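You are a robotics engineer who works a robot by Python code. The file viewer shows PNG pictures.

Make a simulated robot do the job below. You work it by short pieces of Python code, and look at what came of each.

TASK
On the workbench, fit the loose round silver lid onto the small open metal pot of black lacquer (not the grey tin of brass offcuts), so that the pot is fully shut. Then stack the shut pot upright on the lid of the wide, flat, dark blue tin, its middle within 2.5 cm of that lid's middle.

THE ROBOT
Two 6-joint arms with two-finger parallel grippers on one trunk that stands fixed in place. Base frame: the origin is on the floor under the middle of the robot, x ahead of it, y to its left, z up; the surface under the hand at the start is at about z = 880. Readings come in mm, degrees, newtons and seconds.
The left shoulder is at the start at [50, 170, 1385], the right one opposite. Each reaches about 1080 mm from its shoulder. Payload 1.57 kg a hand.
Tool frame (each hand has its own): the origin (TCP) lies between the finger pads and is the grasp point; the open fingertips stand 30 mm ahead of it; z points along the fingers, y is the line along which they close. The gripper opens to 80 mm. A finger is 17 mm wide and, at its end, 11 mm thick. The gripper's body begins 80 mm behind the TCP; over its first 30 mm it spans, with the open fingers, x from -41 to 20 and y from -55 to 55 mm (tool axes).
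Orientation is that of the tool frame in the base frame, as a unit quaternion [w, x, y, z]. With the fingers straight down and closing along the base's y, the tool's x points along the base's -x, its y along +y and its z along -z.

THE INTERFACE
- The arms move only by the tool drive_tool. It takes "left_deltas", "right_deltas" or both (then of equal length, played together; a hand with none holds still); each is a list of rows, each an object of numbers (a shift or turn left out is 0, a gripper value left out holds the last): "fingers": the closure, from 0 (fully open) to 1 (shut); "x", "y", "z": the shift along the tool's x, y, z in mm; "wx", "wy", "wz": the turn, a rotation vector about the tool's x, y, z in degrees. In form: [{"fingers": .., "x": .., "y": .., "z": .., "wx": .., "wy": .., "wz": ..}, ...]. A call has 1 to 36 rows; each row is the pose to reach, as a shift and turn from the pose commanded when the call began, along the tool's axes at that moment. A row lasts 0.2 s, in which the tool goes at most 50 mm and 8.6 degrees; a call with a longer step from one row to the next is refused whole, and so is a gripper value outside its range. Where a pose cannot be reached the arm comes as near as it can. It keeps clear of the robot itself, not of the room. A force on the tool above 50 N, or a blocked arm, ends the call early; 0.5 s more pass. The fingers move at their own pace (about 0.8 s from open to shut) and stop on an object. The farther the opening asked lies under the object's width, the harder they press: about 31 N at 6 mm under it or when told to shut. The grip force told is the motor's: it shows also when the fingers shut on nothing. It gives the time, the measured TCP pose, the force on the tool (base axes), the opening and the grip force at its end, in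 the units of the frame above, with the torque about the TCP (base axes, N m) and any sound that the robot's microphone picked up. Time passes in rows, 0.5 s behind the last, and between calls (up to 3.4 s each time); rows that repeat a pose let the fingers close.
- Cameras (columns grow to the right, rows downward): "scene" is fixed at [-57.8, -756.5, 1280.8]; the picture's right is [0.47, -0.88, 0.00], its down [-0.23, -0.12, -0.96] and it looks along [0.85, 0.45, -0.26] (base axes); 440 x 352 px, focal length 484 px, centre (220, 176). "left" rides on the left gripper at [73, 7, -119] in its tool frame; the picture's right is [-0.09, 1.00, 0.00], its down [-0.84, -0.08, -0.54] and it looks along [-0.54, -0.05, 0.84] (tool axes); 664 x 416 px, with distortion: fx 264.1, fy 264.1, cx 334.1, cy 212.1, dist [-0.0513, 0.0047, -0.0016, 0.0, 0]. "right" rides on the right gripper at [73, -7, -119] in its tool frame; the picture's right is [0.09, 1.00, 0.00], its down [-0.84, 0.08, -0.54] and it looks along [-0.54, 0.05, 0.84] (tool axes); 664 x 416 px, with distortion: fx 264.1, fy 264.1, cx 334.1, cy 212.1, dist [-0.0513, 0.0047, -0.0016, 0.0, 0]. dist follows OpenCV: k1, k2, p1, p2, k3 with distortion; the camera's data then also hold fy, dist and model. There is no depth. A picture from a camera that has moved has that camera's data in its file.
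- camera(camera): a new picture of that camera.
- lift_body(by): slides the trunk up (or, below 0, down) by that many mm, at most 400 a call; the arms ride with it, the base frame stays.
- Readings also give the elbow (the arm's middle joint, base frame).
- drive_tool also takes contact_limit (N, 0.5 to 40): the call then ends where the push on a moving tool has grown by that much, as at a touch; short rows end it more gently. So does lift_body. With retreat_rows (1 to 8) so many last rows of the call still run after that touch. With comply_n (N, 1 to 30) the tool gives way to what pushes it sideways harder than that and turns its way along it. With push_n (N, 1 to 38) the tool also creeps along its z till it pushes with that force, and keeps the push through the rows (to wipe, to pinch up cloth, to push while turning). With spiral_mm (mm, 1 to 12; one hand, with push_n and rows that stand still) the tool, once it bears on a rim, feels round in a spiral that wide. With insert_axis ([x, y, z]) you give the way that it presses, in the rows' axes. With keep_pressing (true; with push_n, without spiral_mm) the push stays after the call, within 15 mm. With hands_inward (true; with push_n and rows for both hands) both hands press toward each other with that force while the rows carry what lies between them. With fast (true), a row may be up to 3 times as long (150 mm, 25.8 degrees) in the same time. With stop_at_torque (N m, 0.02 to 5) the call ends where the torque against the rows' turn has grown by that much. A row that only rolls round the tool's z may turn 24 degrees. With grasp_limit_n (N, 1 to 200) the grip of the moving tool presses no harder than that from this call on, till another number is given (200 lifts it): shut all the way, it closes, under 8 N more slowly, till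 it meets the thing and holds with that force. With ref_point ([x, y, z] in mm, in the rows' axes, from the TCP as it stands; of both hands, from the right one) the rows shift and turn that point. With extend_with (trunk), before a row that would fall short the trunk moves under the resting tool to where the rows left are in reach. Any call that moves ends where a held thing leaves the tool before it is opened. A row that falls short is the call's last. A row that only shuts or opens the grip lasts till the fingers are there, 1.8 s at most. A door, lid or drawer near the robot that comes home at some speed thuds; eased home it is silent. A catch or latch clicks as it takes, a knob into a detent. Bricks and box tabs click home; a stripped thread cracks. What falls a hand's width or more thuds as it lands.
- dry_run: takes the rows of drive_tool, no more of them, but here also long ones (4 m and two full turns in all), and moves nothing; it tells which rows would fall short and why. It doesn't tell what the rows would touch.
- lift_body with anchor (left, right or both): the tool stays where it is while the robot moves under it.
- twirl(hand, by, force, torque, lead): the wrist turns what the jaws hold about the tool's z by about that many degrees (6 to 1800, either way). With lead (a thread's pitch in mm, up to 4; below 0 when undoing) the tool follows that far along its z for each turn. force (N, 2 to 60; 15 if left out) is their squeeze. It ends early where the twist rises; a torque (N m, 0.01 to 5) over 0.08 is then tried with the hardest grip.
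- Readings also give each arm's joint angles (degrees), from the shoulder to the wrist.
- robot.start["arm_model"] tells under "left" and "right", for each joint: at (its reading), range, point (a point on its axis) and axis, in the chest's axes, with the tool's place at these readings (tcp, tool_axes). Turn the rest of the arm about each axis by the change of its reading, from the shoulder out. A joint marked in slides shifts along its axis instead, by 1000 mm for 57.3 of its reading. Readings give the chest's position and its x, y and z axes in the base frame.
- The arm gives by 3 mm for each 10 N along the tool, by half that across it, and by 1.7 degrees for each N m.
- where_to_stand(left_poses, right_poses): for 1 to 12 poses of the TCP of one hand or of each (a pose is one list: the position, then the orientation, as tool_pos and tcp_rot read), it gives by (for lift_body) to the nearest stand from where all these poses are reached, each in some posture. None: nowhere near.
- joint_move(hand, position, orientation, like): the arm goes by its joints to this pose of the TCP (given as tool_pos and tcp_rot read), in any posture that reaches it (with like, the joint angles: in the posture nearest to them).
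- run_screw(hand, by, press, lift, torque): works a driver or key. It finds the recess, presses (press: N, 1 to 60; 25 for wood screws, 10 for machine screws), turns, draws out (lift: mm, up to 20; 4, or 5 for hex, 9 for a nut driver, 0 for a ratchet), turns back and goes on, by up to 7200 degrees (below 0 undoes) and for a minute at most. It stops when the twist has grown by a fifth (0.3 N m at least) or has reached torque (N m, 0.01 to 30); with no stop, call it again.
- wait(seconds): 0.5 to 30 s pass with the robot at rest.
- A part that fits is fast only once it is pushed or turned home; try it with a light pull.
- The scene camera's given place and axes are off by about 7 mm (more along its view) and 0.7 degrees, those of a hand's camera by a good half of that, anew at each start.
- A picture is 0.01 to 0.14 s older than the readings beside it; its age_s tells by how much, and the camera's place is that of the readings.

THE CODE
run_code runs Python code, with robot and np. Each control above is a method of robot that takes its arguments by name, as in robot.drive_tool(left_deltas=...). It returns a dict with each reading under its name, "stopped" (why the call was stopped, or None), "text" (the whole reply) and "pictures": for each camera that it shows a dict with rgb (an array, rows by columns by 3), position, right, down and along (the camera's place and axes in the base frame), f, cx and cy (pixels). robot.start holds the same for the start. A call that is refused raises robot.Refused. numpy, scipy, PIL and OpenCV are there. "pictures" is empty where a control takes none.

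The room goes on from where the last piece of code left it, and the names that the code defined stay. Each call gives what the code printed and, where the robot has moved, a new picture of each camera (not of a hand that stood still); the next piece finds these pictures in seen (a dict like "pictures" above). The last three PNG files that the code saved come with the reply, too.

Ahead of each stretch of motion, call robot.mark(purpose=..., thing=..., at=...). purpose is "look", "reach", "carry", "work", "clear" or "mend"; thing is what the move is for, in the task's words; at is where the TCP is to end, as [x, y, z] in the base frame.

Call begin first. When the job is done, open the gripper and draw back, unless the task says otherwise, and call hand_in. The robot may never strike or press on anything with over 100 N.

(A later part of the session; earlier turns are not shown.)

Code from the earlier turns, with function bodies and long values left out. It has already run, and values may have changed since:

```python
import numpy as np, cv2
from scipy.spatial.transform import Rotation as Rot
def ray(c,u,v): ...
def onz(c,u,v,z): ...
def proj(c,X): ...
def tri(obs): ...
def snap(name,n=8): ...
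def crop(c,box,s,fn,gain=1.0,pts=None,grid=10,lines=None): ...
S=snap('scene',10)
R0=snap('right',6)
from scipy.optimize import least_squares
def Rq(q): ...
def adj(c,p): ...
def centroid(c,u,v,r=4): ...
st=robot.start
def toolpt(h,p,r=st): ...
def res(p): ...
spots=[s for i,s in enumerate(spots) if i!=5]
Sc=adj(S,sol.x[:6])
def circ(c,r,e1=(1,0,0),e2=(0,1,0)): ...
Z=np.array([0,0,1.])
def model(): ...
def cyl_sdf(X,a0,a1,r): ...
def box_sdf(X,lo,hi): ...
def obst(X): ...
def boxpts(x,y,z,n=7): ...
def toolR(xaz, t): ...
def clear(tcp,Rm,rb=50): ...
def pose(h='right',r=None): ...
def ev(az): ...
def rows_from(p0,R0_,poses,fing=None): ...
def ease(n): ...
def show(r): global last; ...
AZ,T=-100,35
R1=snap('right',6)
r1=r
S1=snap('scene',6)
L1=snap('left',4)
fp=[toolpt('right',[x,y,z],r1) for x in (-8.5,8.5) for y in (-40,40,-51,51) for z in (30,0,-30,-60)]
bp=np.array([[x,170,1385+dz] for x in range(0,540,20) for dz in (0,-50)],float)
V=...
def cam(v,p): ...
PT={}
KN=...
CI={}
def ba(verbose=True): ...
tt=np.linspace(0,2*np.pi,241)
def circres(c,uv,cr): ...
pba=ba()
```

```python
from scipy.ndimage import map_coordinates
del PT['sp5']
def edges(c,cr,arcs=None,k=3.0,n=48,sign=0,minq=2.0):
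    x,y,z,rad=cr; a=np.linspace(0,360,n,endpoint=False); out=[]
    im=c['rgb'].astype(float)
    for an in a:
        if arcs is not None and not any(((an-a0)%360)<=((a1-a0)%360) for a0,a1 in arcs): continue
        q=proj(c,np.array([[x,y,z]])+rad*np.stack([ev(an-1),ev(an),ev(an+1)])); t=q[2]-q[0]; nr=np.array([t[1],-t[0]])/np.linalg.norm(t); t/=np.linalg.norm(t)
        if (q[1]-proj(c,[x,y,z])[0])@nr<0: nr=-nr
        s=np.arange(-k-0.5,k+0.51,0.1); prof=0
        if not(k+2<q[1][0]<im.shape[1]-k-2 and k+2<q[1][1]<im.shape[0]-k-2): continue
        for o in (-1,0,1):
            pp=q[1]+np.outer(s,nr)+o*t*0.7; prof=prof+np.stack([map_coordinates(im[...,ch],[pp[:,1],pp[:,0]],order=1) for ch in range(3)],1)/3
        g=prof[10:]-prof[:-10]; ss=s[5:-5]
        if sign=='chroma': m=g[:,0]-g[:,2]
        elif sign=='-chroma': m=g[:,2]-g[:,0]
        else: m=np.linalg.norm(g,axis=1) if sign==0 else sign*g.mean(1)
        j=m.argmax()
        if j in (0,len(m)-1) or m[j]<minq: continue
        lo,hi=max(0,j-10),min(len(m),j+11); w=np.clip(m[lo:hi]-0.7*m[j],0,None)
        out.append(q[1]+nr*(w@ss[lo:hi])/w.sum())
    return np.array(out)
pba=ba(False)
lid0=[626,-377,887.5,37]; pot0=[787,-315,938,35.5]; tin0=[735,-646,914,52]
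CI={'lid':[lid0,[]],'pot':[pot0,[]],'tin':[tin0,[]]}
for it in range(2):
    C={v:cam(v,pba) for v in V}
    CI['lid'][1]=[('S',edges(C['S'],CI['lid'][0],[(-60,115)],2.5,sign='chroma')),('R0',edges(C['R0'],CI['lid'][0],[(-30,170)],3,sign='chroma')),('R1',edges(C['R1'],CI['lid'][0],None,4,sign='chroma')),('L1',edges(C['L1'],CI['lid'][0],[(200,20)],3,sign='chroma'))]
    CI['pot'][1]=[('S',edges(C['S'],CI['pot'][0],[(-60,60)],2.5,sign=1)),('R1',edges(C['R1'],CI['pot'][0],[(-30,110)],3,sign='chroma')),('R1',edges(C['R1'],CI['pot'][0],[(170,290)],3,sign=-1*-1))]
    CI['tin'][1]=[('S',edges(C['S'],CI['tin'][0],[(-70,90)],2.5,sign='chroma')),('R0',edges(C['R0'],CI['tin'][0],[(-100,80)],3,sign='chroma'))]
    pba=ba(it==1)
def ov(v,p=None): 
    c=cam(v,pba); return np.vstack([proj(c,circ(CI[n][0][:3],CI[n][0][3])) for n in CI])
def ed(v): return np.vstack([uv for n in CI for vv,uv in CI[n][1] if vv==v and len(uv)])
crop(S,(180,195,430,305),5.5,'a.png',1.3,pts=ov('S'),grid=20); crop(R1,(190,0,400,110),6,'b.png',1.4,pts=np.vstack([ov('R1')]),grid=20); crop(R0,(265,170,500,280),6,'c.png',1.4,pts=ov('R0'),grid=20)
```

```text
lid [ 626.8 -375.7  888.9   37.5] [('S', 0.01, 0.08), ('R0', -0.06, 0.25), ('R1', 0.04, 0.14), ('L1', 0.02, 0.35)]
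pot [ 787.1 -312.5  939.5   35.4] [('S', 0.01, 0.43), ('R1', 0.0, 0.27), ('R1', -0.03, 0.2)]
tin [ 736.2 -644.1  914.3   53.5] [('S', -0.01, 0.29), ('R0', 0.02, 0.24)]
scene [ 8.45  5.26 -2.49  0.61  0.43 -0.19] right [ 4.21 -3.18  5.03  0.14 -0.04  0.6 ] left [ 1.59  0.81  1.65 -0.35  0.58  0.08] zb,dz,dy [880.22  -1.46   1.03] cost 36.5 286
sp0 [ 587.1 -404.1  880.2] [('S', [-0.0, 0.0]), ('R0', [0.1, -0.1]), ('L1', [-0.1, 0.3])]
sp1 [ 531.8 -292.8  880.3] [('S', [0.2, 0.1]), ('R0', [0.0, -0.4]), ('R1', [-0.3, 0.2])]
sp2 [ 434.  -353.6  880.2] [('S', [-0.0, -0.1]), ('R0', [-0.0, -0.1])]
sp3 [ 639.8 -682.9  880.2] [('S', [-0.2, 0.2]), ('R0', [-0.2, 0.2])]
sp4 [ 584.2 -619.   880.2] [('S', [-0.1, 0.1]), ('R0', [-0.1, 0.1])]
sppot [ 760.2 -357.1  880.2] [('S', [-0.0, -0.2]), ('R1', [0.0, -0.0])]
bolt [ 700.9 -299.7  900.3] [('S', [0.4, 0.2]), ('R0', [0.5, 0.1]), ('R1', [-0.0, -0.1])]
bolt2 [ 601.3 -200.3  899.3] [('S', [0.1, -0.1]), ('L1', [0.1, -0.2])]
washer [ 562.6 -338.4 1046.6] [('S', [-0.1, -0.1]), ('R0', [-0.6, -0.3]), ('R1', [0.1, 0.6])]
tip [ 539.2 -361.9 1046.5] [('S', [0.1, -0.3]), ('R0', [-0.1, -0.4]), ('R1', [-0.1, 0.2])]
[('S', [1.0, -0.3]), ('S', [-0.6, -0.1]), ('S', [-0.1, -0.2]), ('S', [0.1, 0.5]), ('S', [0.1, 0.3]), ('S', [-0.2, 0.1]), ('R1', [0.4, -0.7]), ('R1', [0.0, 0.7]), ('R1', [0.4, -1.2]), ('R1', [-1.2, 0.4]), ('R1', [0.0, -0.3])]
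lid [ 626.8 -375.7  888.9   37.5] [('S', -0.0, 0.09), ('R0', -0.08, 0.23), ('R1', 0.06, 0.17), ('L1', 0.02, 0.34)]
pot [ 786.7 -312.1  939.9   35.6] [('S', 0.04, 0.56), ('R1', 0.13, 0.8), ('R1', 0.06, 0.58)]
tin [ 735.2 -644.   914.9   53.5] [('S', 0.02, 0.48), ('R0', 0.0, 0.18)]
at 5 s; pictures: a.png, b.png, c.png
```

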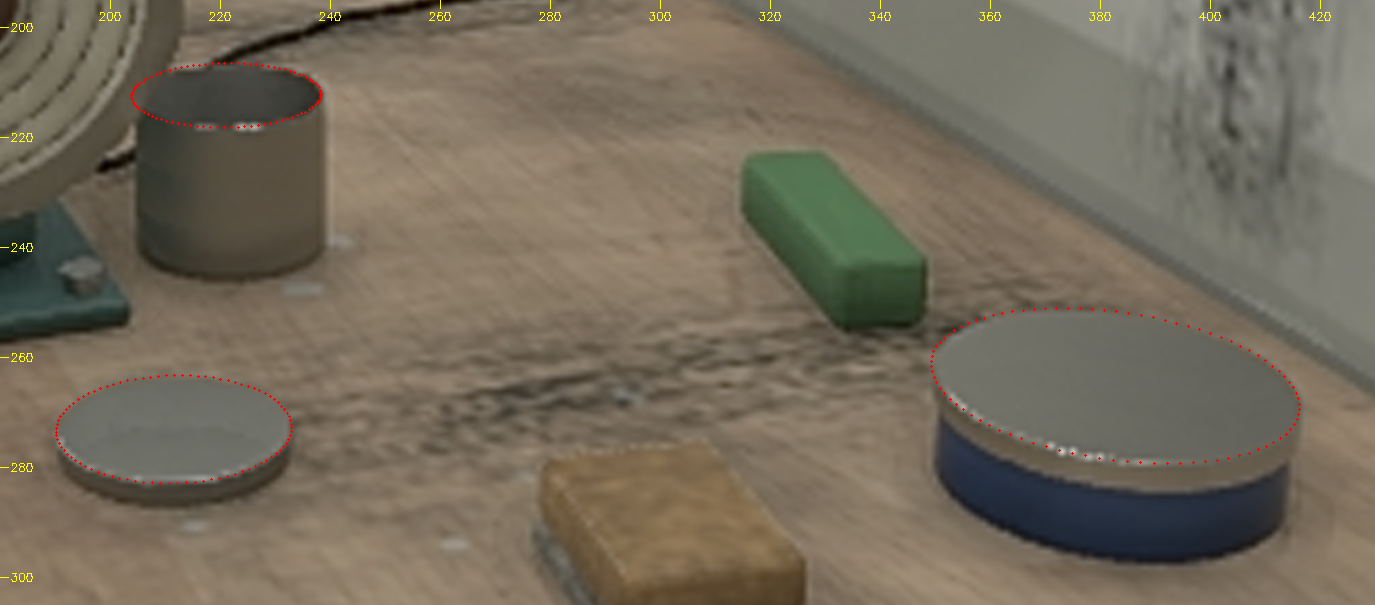

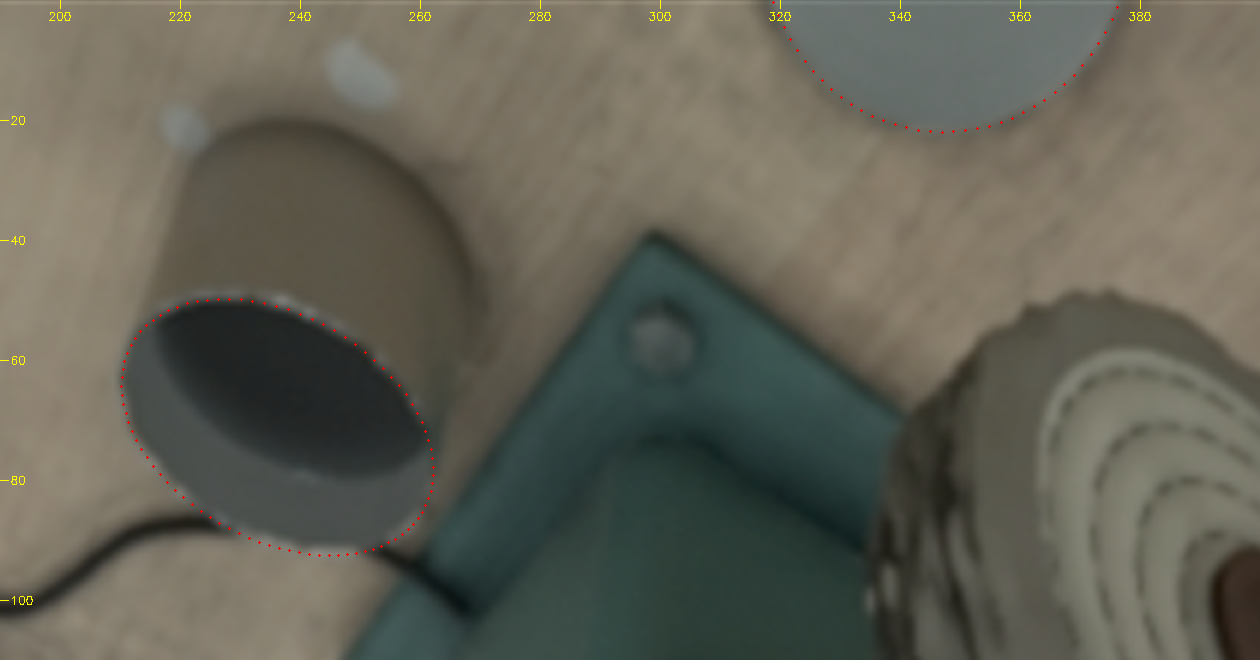

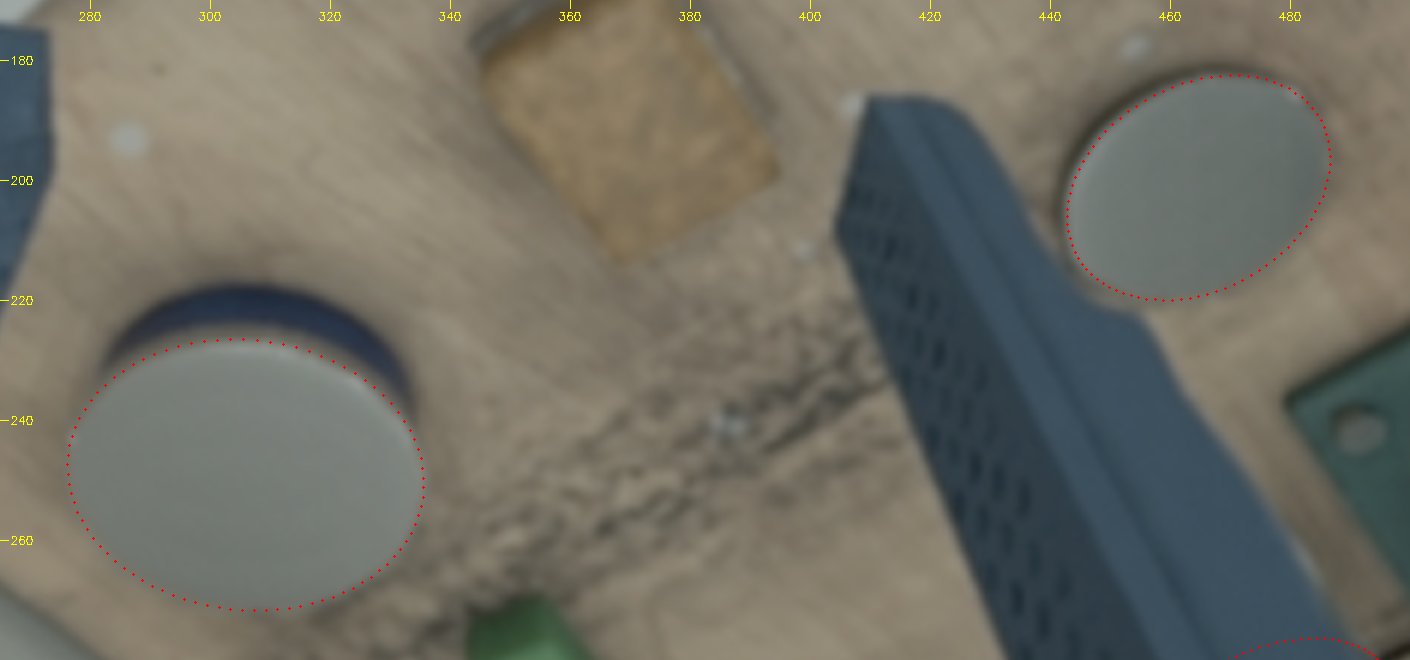

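```python
W=np.array([562.6,-338.4,1046.6]); LID=np.array([626.8,-375.7,880.2])
p,Rm=pose(); print([ (dz,min(v[1] for v in clear(p-Z*dz,Rm).values())) for dz in range(0,300,20)])
r=robot.lift_body(by=-289); show(r); print(r['left_wrist_force'])
r2=r; R2=snap('right',6); S2=snap('scene',6)
V['R2']=(R2,'r',pose('right',r2)[1])
crop(R2,(180,80,500,280),4,'a.png',1.4,pts=ov('R2'),grid=20)
crop(S2,(0,0,440,352),3,'b.png',1.4,grid=20)
```

```text
[(0, 78), (20, 62), (40, 47), (60, 36), (80, 30), (100, 30), (120, 30), (140, 30), (160, 30), (180, 30), (200, 31), (220, 38), (240, 50), (260, 50), (280, 53)]
stopped None | tcp [ 616.1 -432.7  914.7] tip [ 619.2 -415.7  890.2] xaz -99.9 zaxis [ 0.1035  0.5673 -0.817 ] y_z -0.0039 F [0.2, -1.1, 0.1] T [-0.01, 0.05, -0.02] w 79.9 0.0 chest [1.2, -1.7, 1095.9] j [35.4, 0.0, 7.5, 7.8, 32.5, -104.2, -111.3]
[-0.8, -0.7, 1.0]
at 8 s; pictures: scene, right, left, a.png, b.png
```

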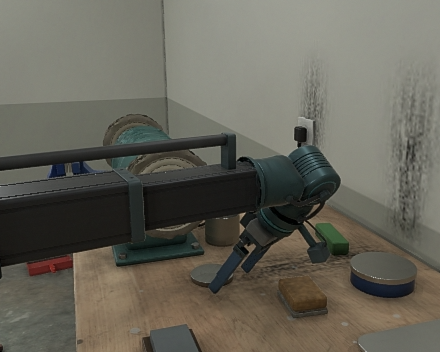

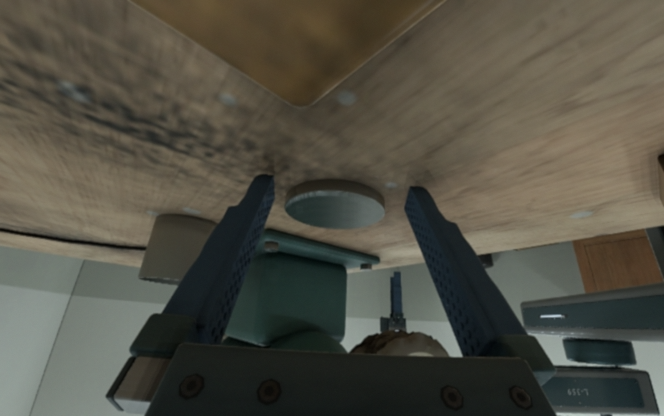

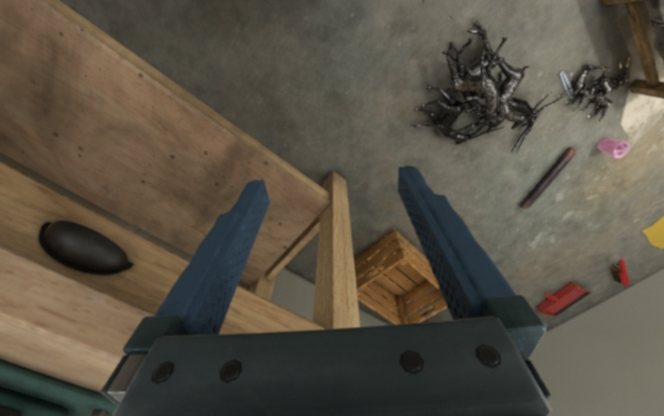

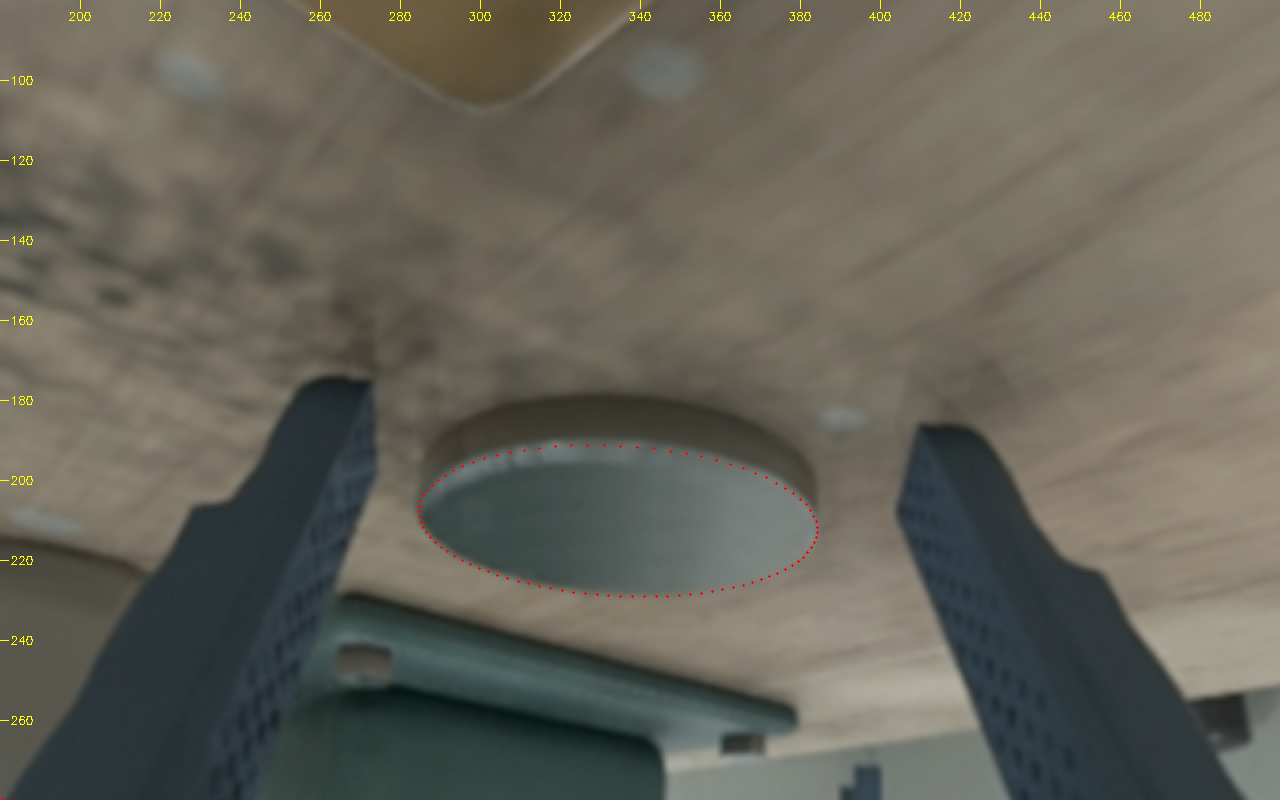

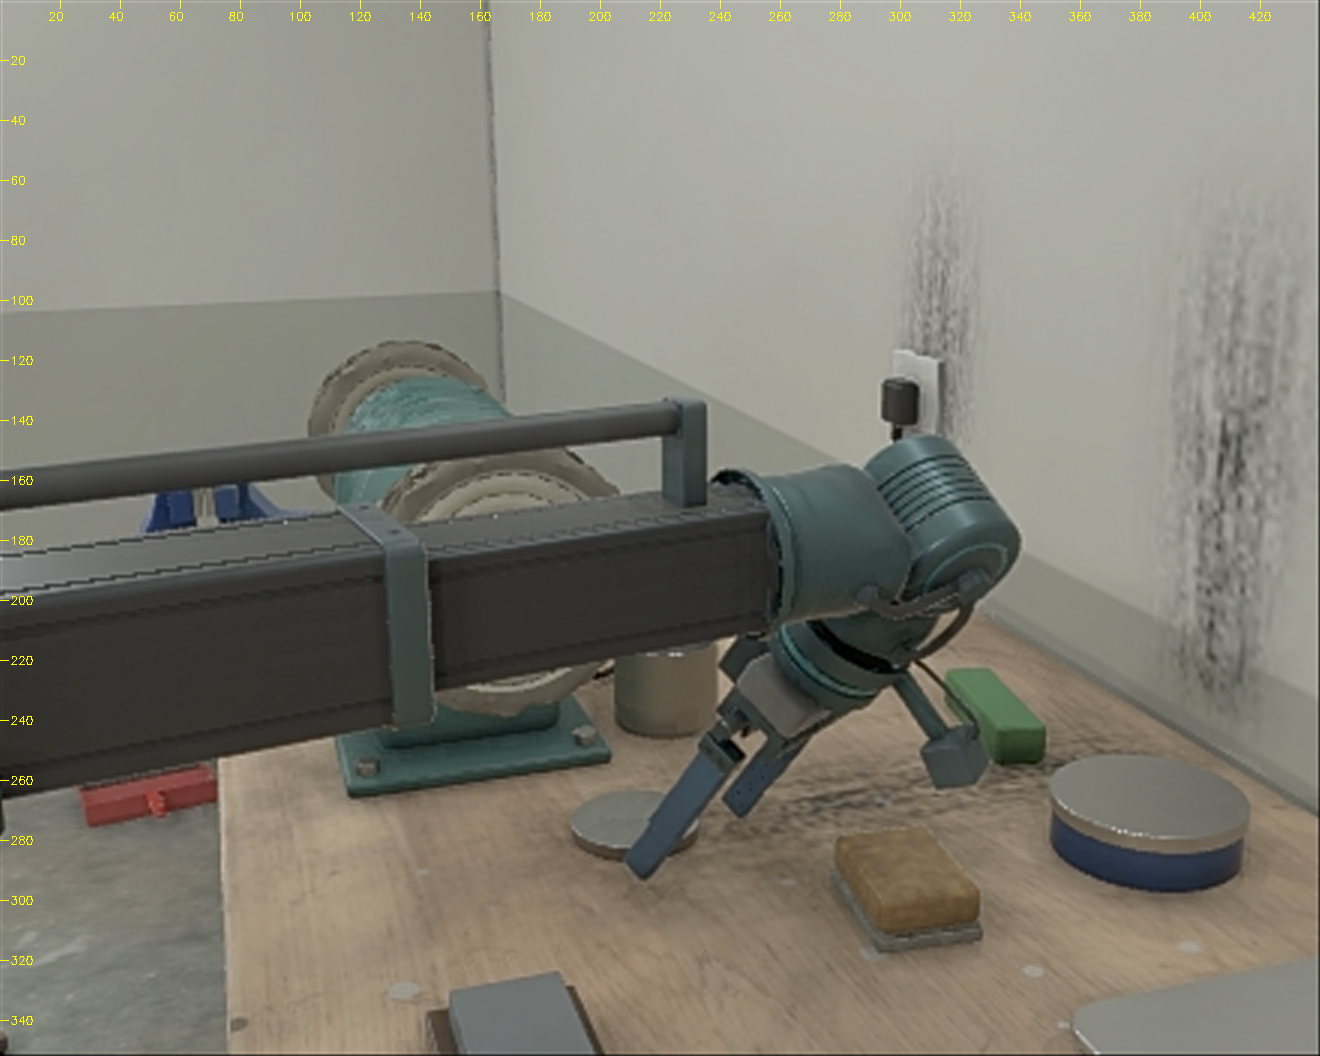

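```python
C2=cam('R2',pba)
CI['lid'][1].append(('R2',edges(C2,CI['lid'][0],[(-5,165)],3,sign='chroma')))
PT['sp0'][1].append(('R2',390.5,184.5))
PT['sp6']=(True,[('S',262.5,293.9),('R2',346,98)])
PT['sp7']=(True,[('R0',398.8,211.5),('R2',227.5,98.7),('L1',11.8,220.5)])
pba=ba()
print('cork',[np.round(onz(cam('R0',pba),u,v,906)[:2]) for u,v in ((345,180),(371,164),(395,199),(370,214))])
LID=np.r_[CI['lid'][0][:2],pba[18]]
p0,R0m=pose(); w0=p0-220*R0m[:,2]
print('lid in tool frame',R0m.T@(np.r_[LID[:2],885]-p0))
t1=33.6; Rm=toolR(AZ,t1); tip=np.r_[(LID-5.5*ev(AZ))[:2],w0[2]-250*np.cos(np.radians(t1))]; print(tip,'corner z',tip[2]-8.5*np.sin(np.radians(t1)),clear(tip-30*Rm[:,2],Rm,38))
Rv=toolR(AZ,0)
for xy in ((600,-452),(590,-455)): print(xy,clear(np.r_[xy,910],Rv,38),min(min(v[1] for v in clear(np.r_[xy,910+dz],Rv,38).values()) for dz in range(0,100,10)))
```

```text
scene [ 7.19  5.33 -2.42  0.59  0.43 -0.24] right [ 4.15 -3.11  4.87  0.17  0.    0.62] left [ 2.11  2.4   2.91 -0.26  0.39  0.19] zb,dz,dy [879.48  -1.3    1.08] cost 39.5 323
sp0 [ 586.8 -404.2  879.6] [('S', [-0.1, 0.1]), ('R0', [0.1, -0.3]), ('L1', [0.0, 0.2]), ('R2', [-0.1, -0.1])]
sp1 [ 531.8 -292.6  879.5] [('S', [0.2, 0.2]), ('R0', [0.0, -0.4]), ('R1', [-0.3, 0.2])]
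sp2 [ 433.9 -353.3  879.5] [('S', [-0.0, -0.1]), ('R0', [-0.1, -0.1])]
sp3 [ 640.  -683.3  879.5] [('S', [-0.2, 0.2]), ('R0', [-0.2, 0.2])]
sp4 [ 584.3 -619.3  879.5] [('S', [-0.1, 0.1]), ('R0', [-0.1, 0.1])]
sppot [ 760.6 -357.1  879.5] [('S', [-0.0, -0.1]), ('R1', [0.0, -0.0])]
bolt [ 701.2 -299.6  899.7] [('S', [0.4, 0.2]), ('R0', [0.5, 0.1]), ('R1', [-0.0, -0.1])]
bolt2 [ 601.4 -200.   898.7] [('S', [0.1, -0.2]), ('L1', [0.1, -0.2])]
washer [ 562.6 -338.2 1046.3] [('S', [-0.1, -0.2]), ('R0', [-0.6, -0.4]), ('R1', [0.0, 0.6])]
tip [ 539.2 -361.8 1046.2] [('S', [0.1, -0.3]), ('R0', [-0.1, -0.5]), ('R1', [-0.2, 0.2])]
sp6 [ 611.1 -479.3  879.5] [('S', [0.1, 0.3]), ('R2', [-0.0, 0.1])]
sp7 [ 661.5 -482.3  879.3] [('R0', [0.2, 0.4]), ('R2', [0.1, -0.0]), ('L1', [-0.5, 0.5])]
[('S', [1.0, -0.4]), ('S', [-0.7, -0.2]), ('S', [-0.1, -0.2]), ('S', [0.1, 0.4]), ('S', [0.2, 0.3]), ('S', [-0.2, 0.1]), ('R1', [0.5, -0.8]), ('R1', [0.1, 0.6]), ('R1', [0.4, -1.3]), ('R1', [-1.1, 0.3]), ('R1', [0.2, -0.3])]
lid [ 626.7 -375.9  888.5   37.5] [('S', -0.05, 0.09), ('R0', -0.07, 0.23), ('R1', 0.08, 0.2), ('L1', 0.08, 0.35), ('R2', -0.02, 0.15)]
pot [ 787.1 -312.1  939.3   35.7] [('S', 0.04, 0.56), ('R1', 0.13, 0.8), ('R1', 0.06, 0.58)]
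tin [ 735.5 -644.3  914.3   53.5] [('S', 0.03, 0.48), ('R0', -0.0, 0.17)]
cork [array([ 594., -588.]), array([ 564., -552.]), array([ 621., -503.]), array([ 653., -539.])]
lid in tool frame [-30.08919903  -0.42620062  57.59564932]
[ 627.65259057 -370.46452167  886.20130538] corner z 881.4974772094868 {'fing': ('wheel', 42), 'body': ('wheel', 10), 'wrist': ('wheel', 28), 'cam': ('wheel', 115), 'boom': ('spindle', 58)}
(600, -452) {'fing': ('wheel', 70), 'body': ('wheel', 21), 'wrist': ('wheel', 23), 'cam': ('wheel', 114), 'boom': ('wheel', 33)} 20
(590, -455) {'fing': ('wheel', 72), 'body': ('wheel', 25), 'wrist': ('wheel', 29), 'cam': ('wheel', 119), 'boom': ('wheel', 39)} 24
at 8 s; pictures: none, as the robot has not moved
```

```python
def plan(tip_xy,az,t,n,fing=None,via=None,r=None):
    # path at constant wrist height: tip in xy, tool-x azimuth and lean are eased together
    p0,R0m=pose('right',r); w0=p0-220*R0m[:,2]; tip0=p0+30*R0m[:,2]
    az0=np.degrees(np.arctan2(R0m[1,0],R0m[0,0])); t0=np.degrees(np.arcsin(-R0m[2,0]))
    E=Rot.from_matrix(R0m@toolR(az0,t0).T).as_rotvec()
    poses=[]
    for s in ease(n):
        Rm=Rot.from_rotvec(E*(1-s)).as_matrix()@toolR(az0+s*(az-az0),t0+s*(t-t0))
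        xy=tip0[:2]+s*(np.array(tip_xy[:2])-tip0[:2]) if via is None else (1-s)**2*tip0[:2]+2*s*(1-s)*np.array(via)+s*s*np.array(tip_xy[:2])
        tip=np.r_[xy,w0[2]+250*Rm[2,2]]; poses.append((tip-30*Rm[:,2],Rm))
    return rows_from(p0,R0m,poses,fing),poses
rows,poses=plan(LID-5*ev(AZ),AZ,33.6,7,0)
print(robot.dry_run(right_deltas=rows)['text'])
robot.mark(purpose='reach',thing='loose round silver lid',at=np.round(poses[-1][0]).tolist())
r=robot.drive_tool(right_deltas=rows,contact_limit=6); show(r)
r3=r; R3=snap('right',4); V['R3']=(R3,'r',pose('right',r3)[1])
crop(R3,(230,120,450,260),6,'a.png',1.5,pts=ov('R3'),grid=20)
```

```text
every row is in reach
stopped None | tcp [ 625.8 -386.5  912. ] tip [ 628.7 -370.2  887. ] xaz -100.1 zaxis [ 0.0969  0.5434 -0.8339] y_z -0.0002 F [-0.2, 0.3, -0.9] T [0.05, 0.03, 0.01] w 79.9 0.0 chest [1.2, -1.6, 1095.9] j [31.2, 0.0, 6.9, 7.2, 31.7, -101.5, -108.0]
at 11 s; pictures: scene, right, a.png
```

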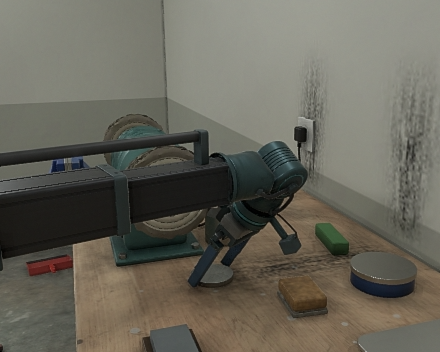

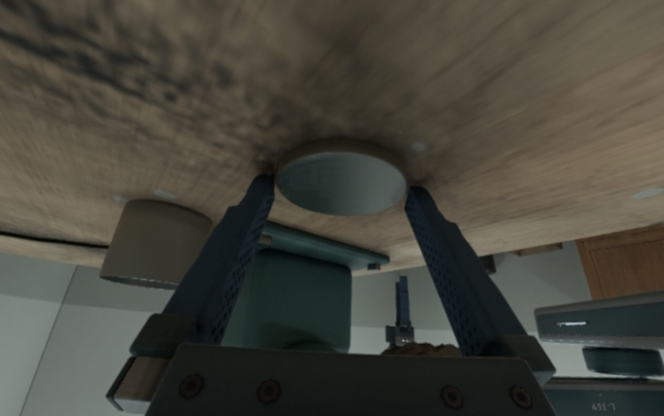

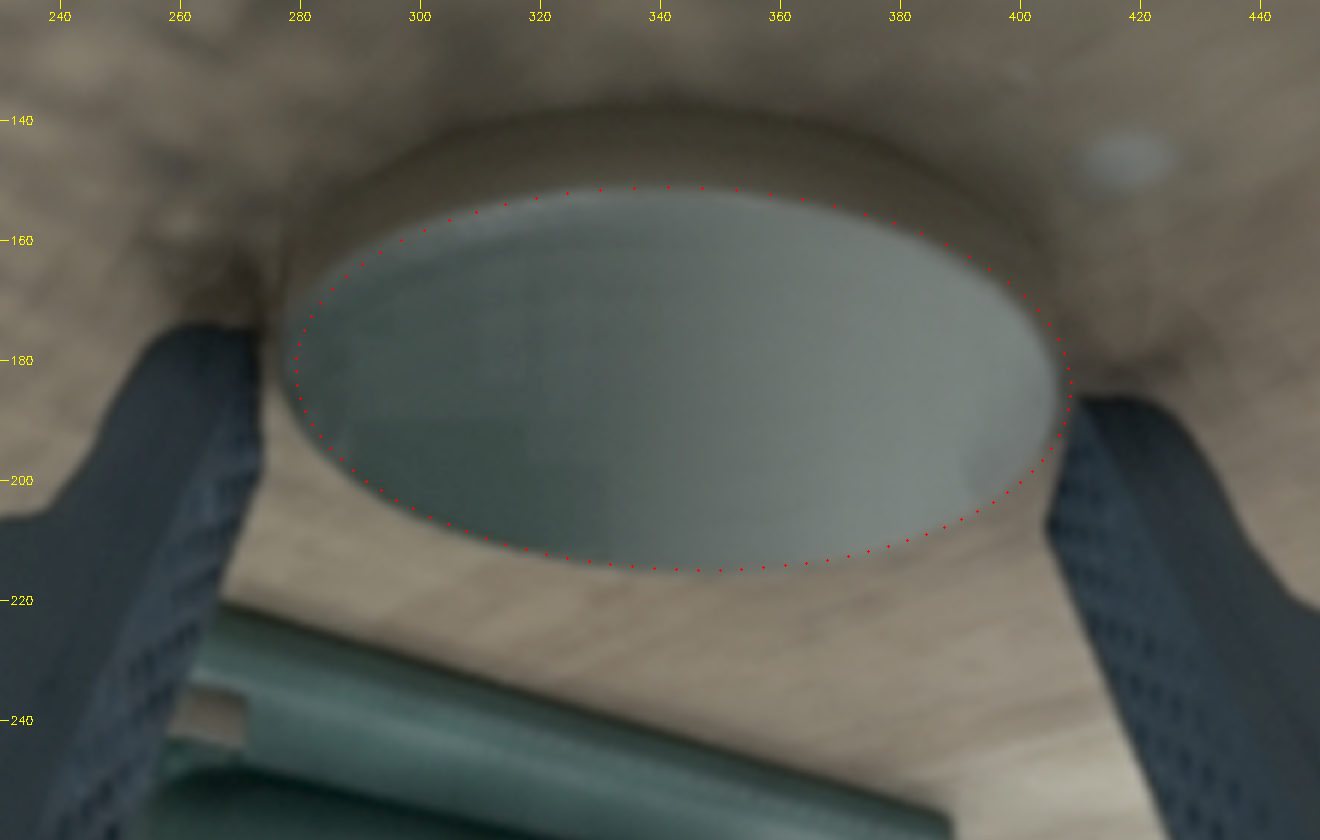

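```python
robot.mark(purpose='carry',thing='loose round silver lid',at=[589,-466,912])
r=robot.drive_tool(right_deltas=[{'fingers':0.125}]); show(r)
if 70.5<r['right_grip_width']<77:
    LID2=np.array([591,-455,LID[2]])
    rows,poses=plan(LID2-5.5*ev(AZ),AZ,33.6,9)
    r=robot.drive_tool(right_deltas=rows); show(r)
r4=r; R4=snap('right',4); V['R4']=(R4,'r',pose('right',r4)[1])
crop(R4,(230,120,450,260),6,'a.png',1.5,grid=20)
```

```text
stopped None | tcp [ 625.4 -386.5  911.9] tip [ 628.3 -370.2  886.9] xaz -100.1 zaxis [ 0.0954  0.5424 -0.8347] y_z 0.001 F [-0.1, -0.3, 0.5] T [0.02, -0.05, 0.0] w 75.5 16.2 chest [1.2, -1.6, 1095.9] j [31.2, 0.0, 6.9, 7.2, 31.6, -101.5, -108.0]
stopped None | tcp [ 589.2 -465.4  911.4] tip [ 592.1 -449.1  886.4] xaz -100.1 zaxis [ 0.0956  0.5447 -0.8332] y_z 0.0012 F [0.8, 0.6, 0.1] T [0.0, -0.02, 0.01] w 75.3 29.9 chest [1.2, -1.8, 1095.9] j [38.8, 0.0, 7.4, 7.7, 30.2, -105.5, -114.6]
at 13 s; pictures: scene, right, a.png
```

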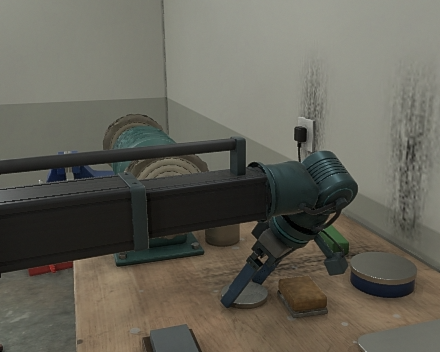

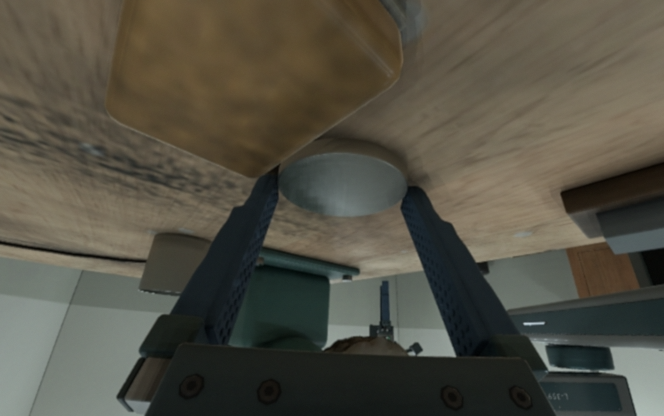

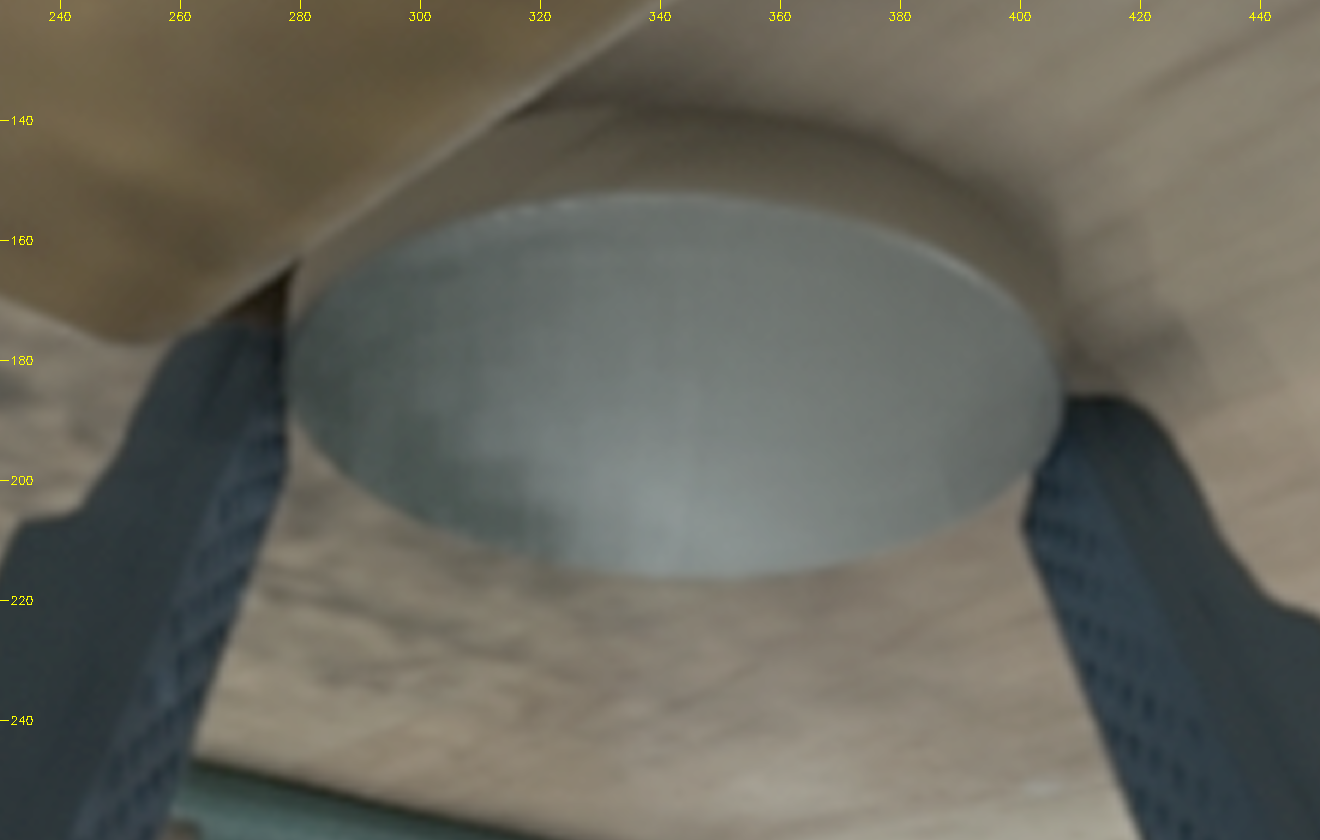

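```python
p,Rm=pose(); tip=p+30*Rm[:,2]; LID2=np.r_[(tip+5.7*ev(AZ))[:2],LID[2]]; print(LID2)
print(min(min(v[1] for v in clear(p+Z*dz,Rm,38).values()) for dz in range(0,55,5)))
robot.mark(purpose='reach',thing='loose round silver lid',at=[591,-455,910])
r=robot.drive_tool(right_deltas=[{'fingers':0}]); show(r)
r=robot.lift_body(by=49); show(r)
rows,poses=plan(LID2,AZ,0,9,0)
print(min(min(v[1] for v in clear(*q,38).values()) for q in poses), poses[-1][0])
r=robot.drive_tool(right_deltas=rows); show(r)
r5=r; R5=snap('right',6); V['R5']=(R5,'r',pose('right',r5)[1])
c=cam('R5',pba)
crop(R5,(230,100,450,260),6,'a.png',1.5,grid=20,pts=proj(c,circ(np.r_[LID2[:2],888.5],37.5)))
```

```text
[ 591.07844646 -454.67389411  879.48385994]
86
stopped None | tcp [ 588.7 -465.6  911.5] tip [ 591.5 -449.2  886.5] xaz -100.2 zaxis [ 0.0948  0.5461 -0.8323] y_z 0.0031 F [0.3, 0.3, 0.2] T [0.01, 0.03, 0.0] w 80.1 0.0 chest [1.2, -1.8, 1095.9] j [38.8, 0.0, 7.4, 7.7, 30.2, -105.6, -114.6]
stopped None | tcp [ 589.2 -466.4  960.6] tip [ 592.  -450.   935.6] xaz -100.2 zaxis [ 0.0948  0.5461 -0.8323] y_z 0.0031 F [-0.2, -0.2, 0.1] T [-0.01, 0.04, -0.02] w 80.1 0.1 chest [0.3, -0.1, 1145.2] j [38.8, 0.0, 7.4, 7.7, 30.2, -105.6, -114.5]
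24 [ 591.07844646 -454.67389411  923.70744106]
stopped None | tcp [ 591.2 -454.5  923.7] tip [ 591.3 -454.4  893.7] xaz -99.8 zaxis [ 0.0046  0.0039 -1.    ] y_z -0.0039 F [0.0, 0.1, -0.5] T [0.02, -0.01, -0.01] w 80.1 0.0 chest [0.3, 0.1, 1145.2] j [27.8, 0.0, 5.9, 6.1, 0.2, -89.8, -108.0]
at 17 s; pictures: scene, right, left, a.png
```

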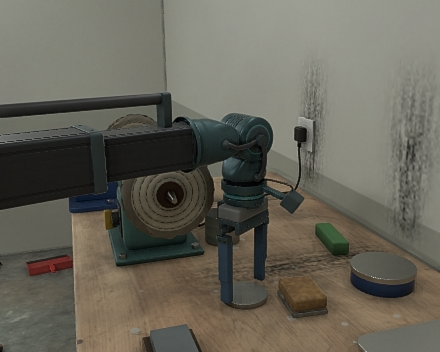

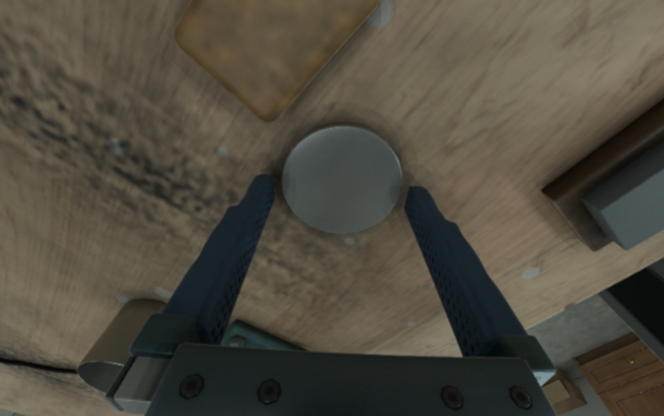

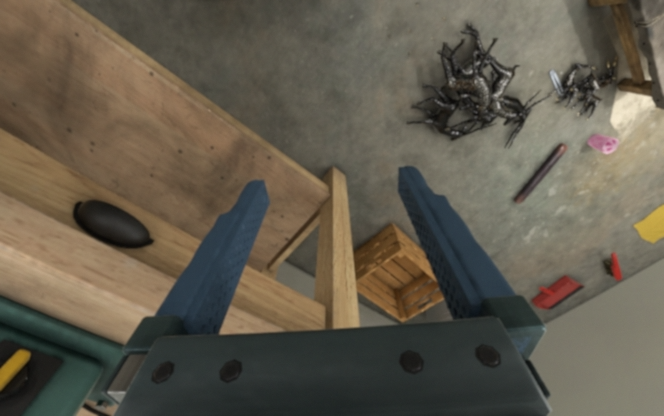

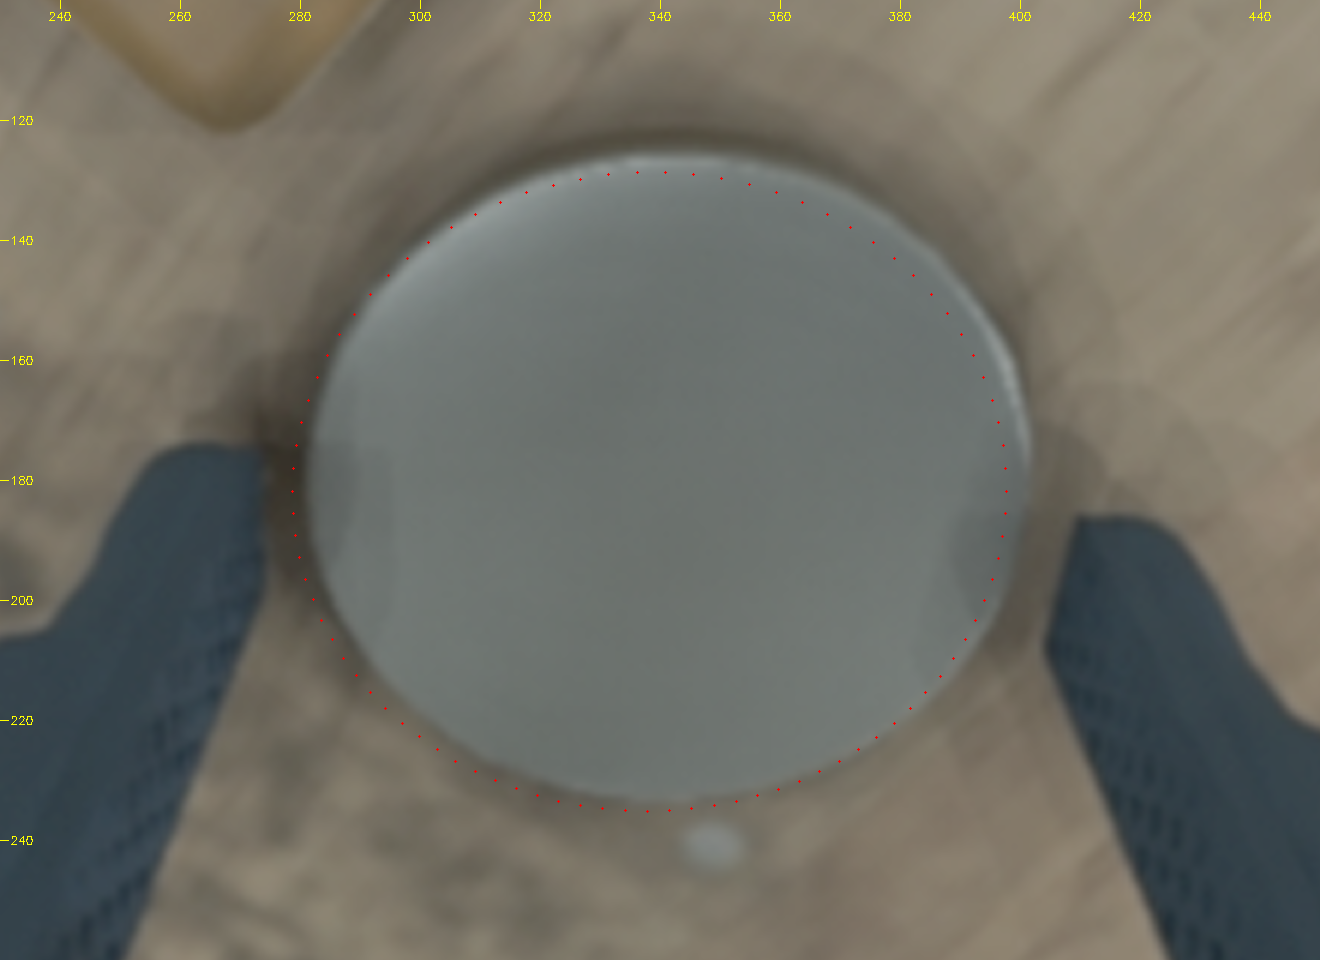

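```python
def fitc(obs,x0,fix):
    x0=np.array(x0,float); fr=[i for i in range(4) if i not in fix]
    def f(q):
        x=x0.copy(); x[fr]=q; return np.concatenate([circres(c,uv,x) for c,uv in obs])
    s=least_squares(f,x0[fr],loss='soft_l1',f_scale=0.4); x0[fr]=s.x; return x0,np.std(s.fun)
c=cam('R5',pba); cr=[589,-456,888.5,37.6]
for it in range(2):
    e=edges(c,cr,None,4 if it==0 else 2.5,sign='chroma'); cr,sd=fitc([(c,e)],cr,[3]); print(cr,sd,len(e))
p,Rm=pose(); print('in tool',Rm.T@(cr[:3]-p))
# finger corners back-projected on the tip plane
def intool(c,r,u,v,z):
    p,Rm=pose('right',r); o=Rm.T@(c['position']-p); d=Rm.T@ray(c,u,v); return o+d*(z-o[2])/d[2]
for uv in ((273.3,174.7),(274.3,198),(409,186),(404,208)): print(np.round(intool(c,r5,*uv,28.7),1))
S5=snap('scene',6); cs=cam('S',pba); cs['rgb']=S5['rgb']
crop(S5,(200,250,300,320),10,'a.png',1.4,pts=proj(cs,np.vstack([circ(cr[:3],37.6),[toolpt('right',[x,y,28.7],r5) for x in (-8.5,8.5) for y in (-41,41,-51,51)]])))
```

```text
[ 588.9046682  -456.53033307  889.28537694   37.6       ] 0.396665990028308 48
[ 588.88133008 -456.46587869  889.20667665   37.6       ] 0.38216424704699176 48
in tool [ 2.49070551  2.08279815 34.47446305]
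[  9.6 -39.   28.7]
[ -6.2 -39.1  28.7]
[ 8.8 42.4 28.7]
[-6.9 42.9 28.7]
at 17 s; pictures: a.png
```

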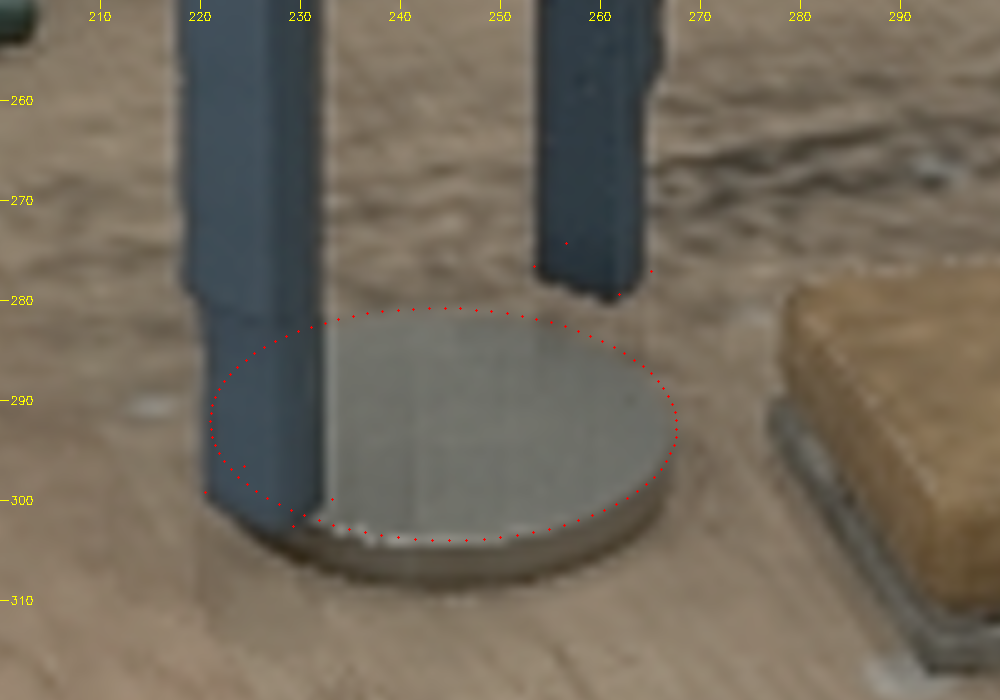

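```python
for nm,c,rd in (('R0',R0,st),('R1',R1,r1),('R2',R2,r2),('R3',R3,r3),('R4',R4,r4),('R5',R5,r5)):
    p,Rm=pose('right',rd); print(nm,np.round(Rm.T@(c['position']-p),2),np.round(Rm.T@c['right'],4),np.round(Rm.T@c['along'],4))
rc=robot.camera(camera='right'); print({k:v for k,v in rc.items() if k not in('pictures','text')}); print(rc['pictures']['right']['position'],R5['position'])
print(r5['pictures'].keys())
```

```text
R0 [  73.88   -7.2  -118.81] [ 0.0915  0.9959 -0.0015] [-0.5414  0.051   0.8392]
R1 [  73.2    -7.01 -119.55] [ 9.430e-02  9.956e-01 -8.000e-04] [-0.5421  0.0519  0.8388]
R2 [  72.96   -6.21 -118.79] [ 0.0915  0.9958 -0.0021] [-0.5404  0.0513  0.8399]
R3 [  73.28   -7.16 -118.3 ] [ 0.0932  0.9957 -0.0013] [-0.5403  0.0517  0.8399]
R4 [  73.2    -7.21 -119.16] [ 9.350e-02  9.956e-01 -3.000e-04] [-0.5383  0.0509  0.8412]
R5 [  73.52   -5.26 -118.52] [ 0.0911  0.9958 -0.0018] [-0.5386  0.0507  0.841 ]
{'stopped': None, 'taken': ''}
[ 583.3 -528.3 1041.9] [ 583.3 -528.3 1041.9]
dict_keys([])
at 17 s; pictures: none, as the robot has not moved
```

```python
r=robot.lift_body(by=-14,contact_limit=4); show(r)
r=robot.drive_tool(right_deltas=[{'fingers':0.2},{'fingers':0.2}]); show(r)
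r6=r; R6=snap('right',6); S6=snap('scene',6)
crop(R6,(230,100,450,260),6,'a.png',1.5,grid=20)
crop(S6,(200,250,300,320),10,'b.png',1.4)
```

```text
stopped the force on the tool changed by as much as was asked; the commanded pose is now the measured one | tcp [ 591.5 -454.8  909.7] tip [ 591.5 -454.8  879.7] xaz -99.8 zaxis [-0.0013  0.0015 -1.    ] y_z 0.0015 F [-0.6, 0.1, 2.0] T [-0.01, 0.07, -0.01] w 80.1 0.1 chest [1.1, -1.1, 1130.4] j [27.8, 0.0, 5.9, 6.1, 0.1, -90.0, -108.0]
stopped stopped in row 1 (right hand): the force on the tool passed its limit at 66 N (the readings are from after the stop); the commanded pose is now the measured one | tcp [ 591.1 -454.6  909.8] tip [ 591.1 -454.6  879.8] xaz -99.8 zaxis [-0.0013  0.0015 -1.    ] y_z 0.0015 F [-0.9, 0.1, 1.8] T [-0.02, -0.05, -0.03] w 75.3 31.1 chest [1.0, -1.0, 1130.3] j [27.8, 0.0, 5.9, 6.1, 0.1, -89.9, -108.0]
at 20 s; hardest force stop 66 N; pictures: scene, right, left, a.png, b.png
```

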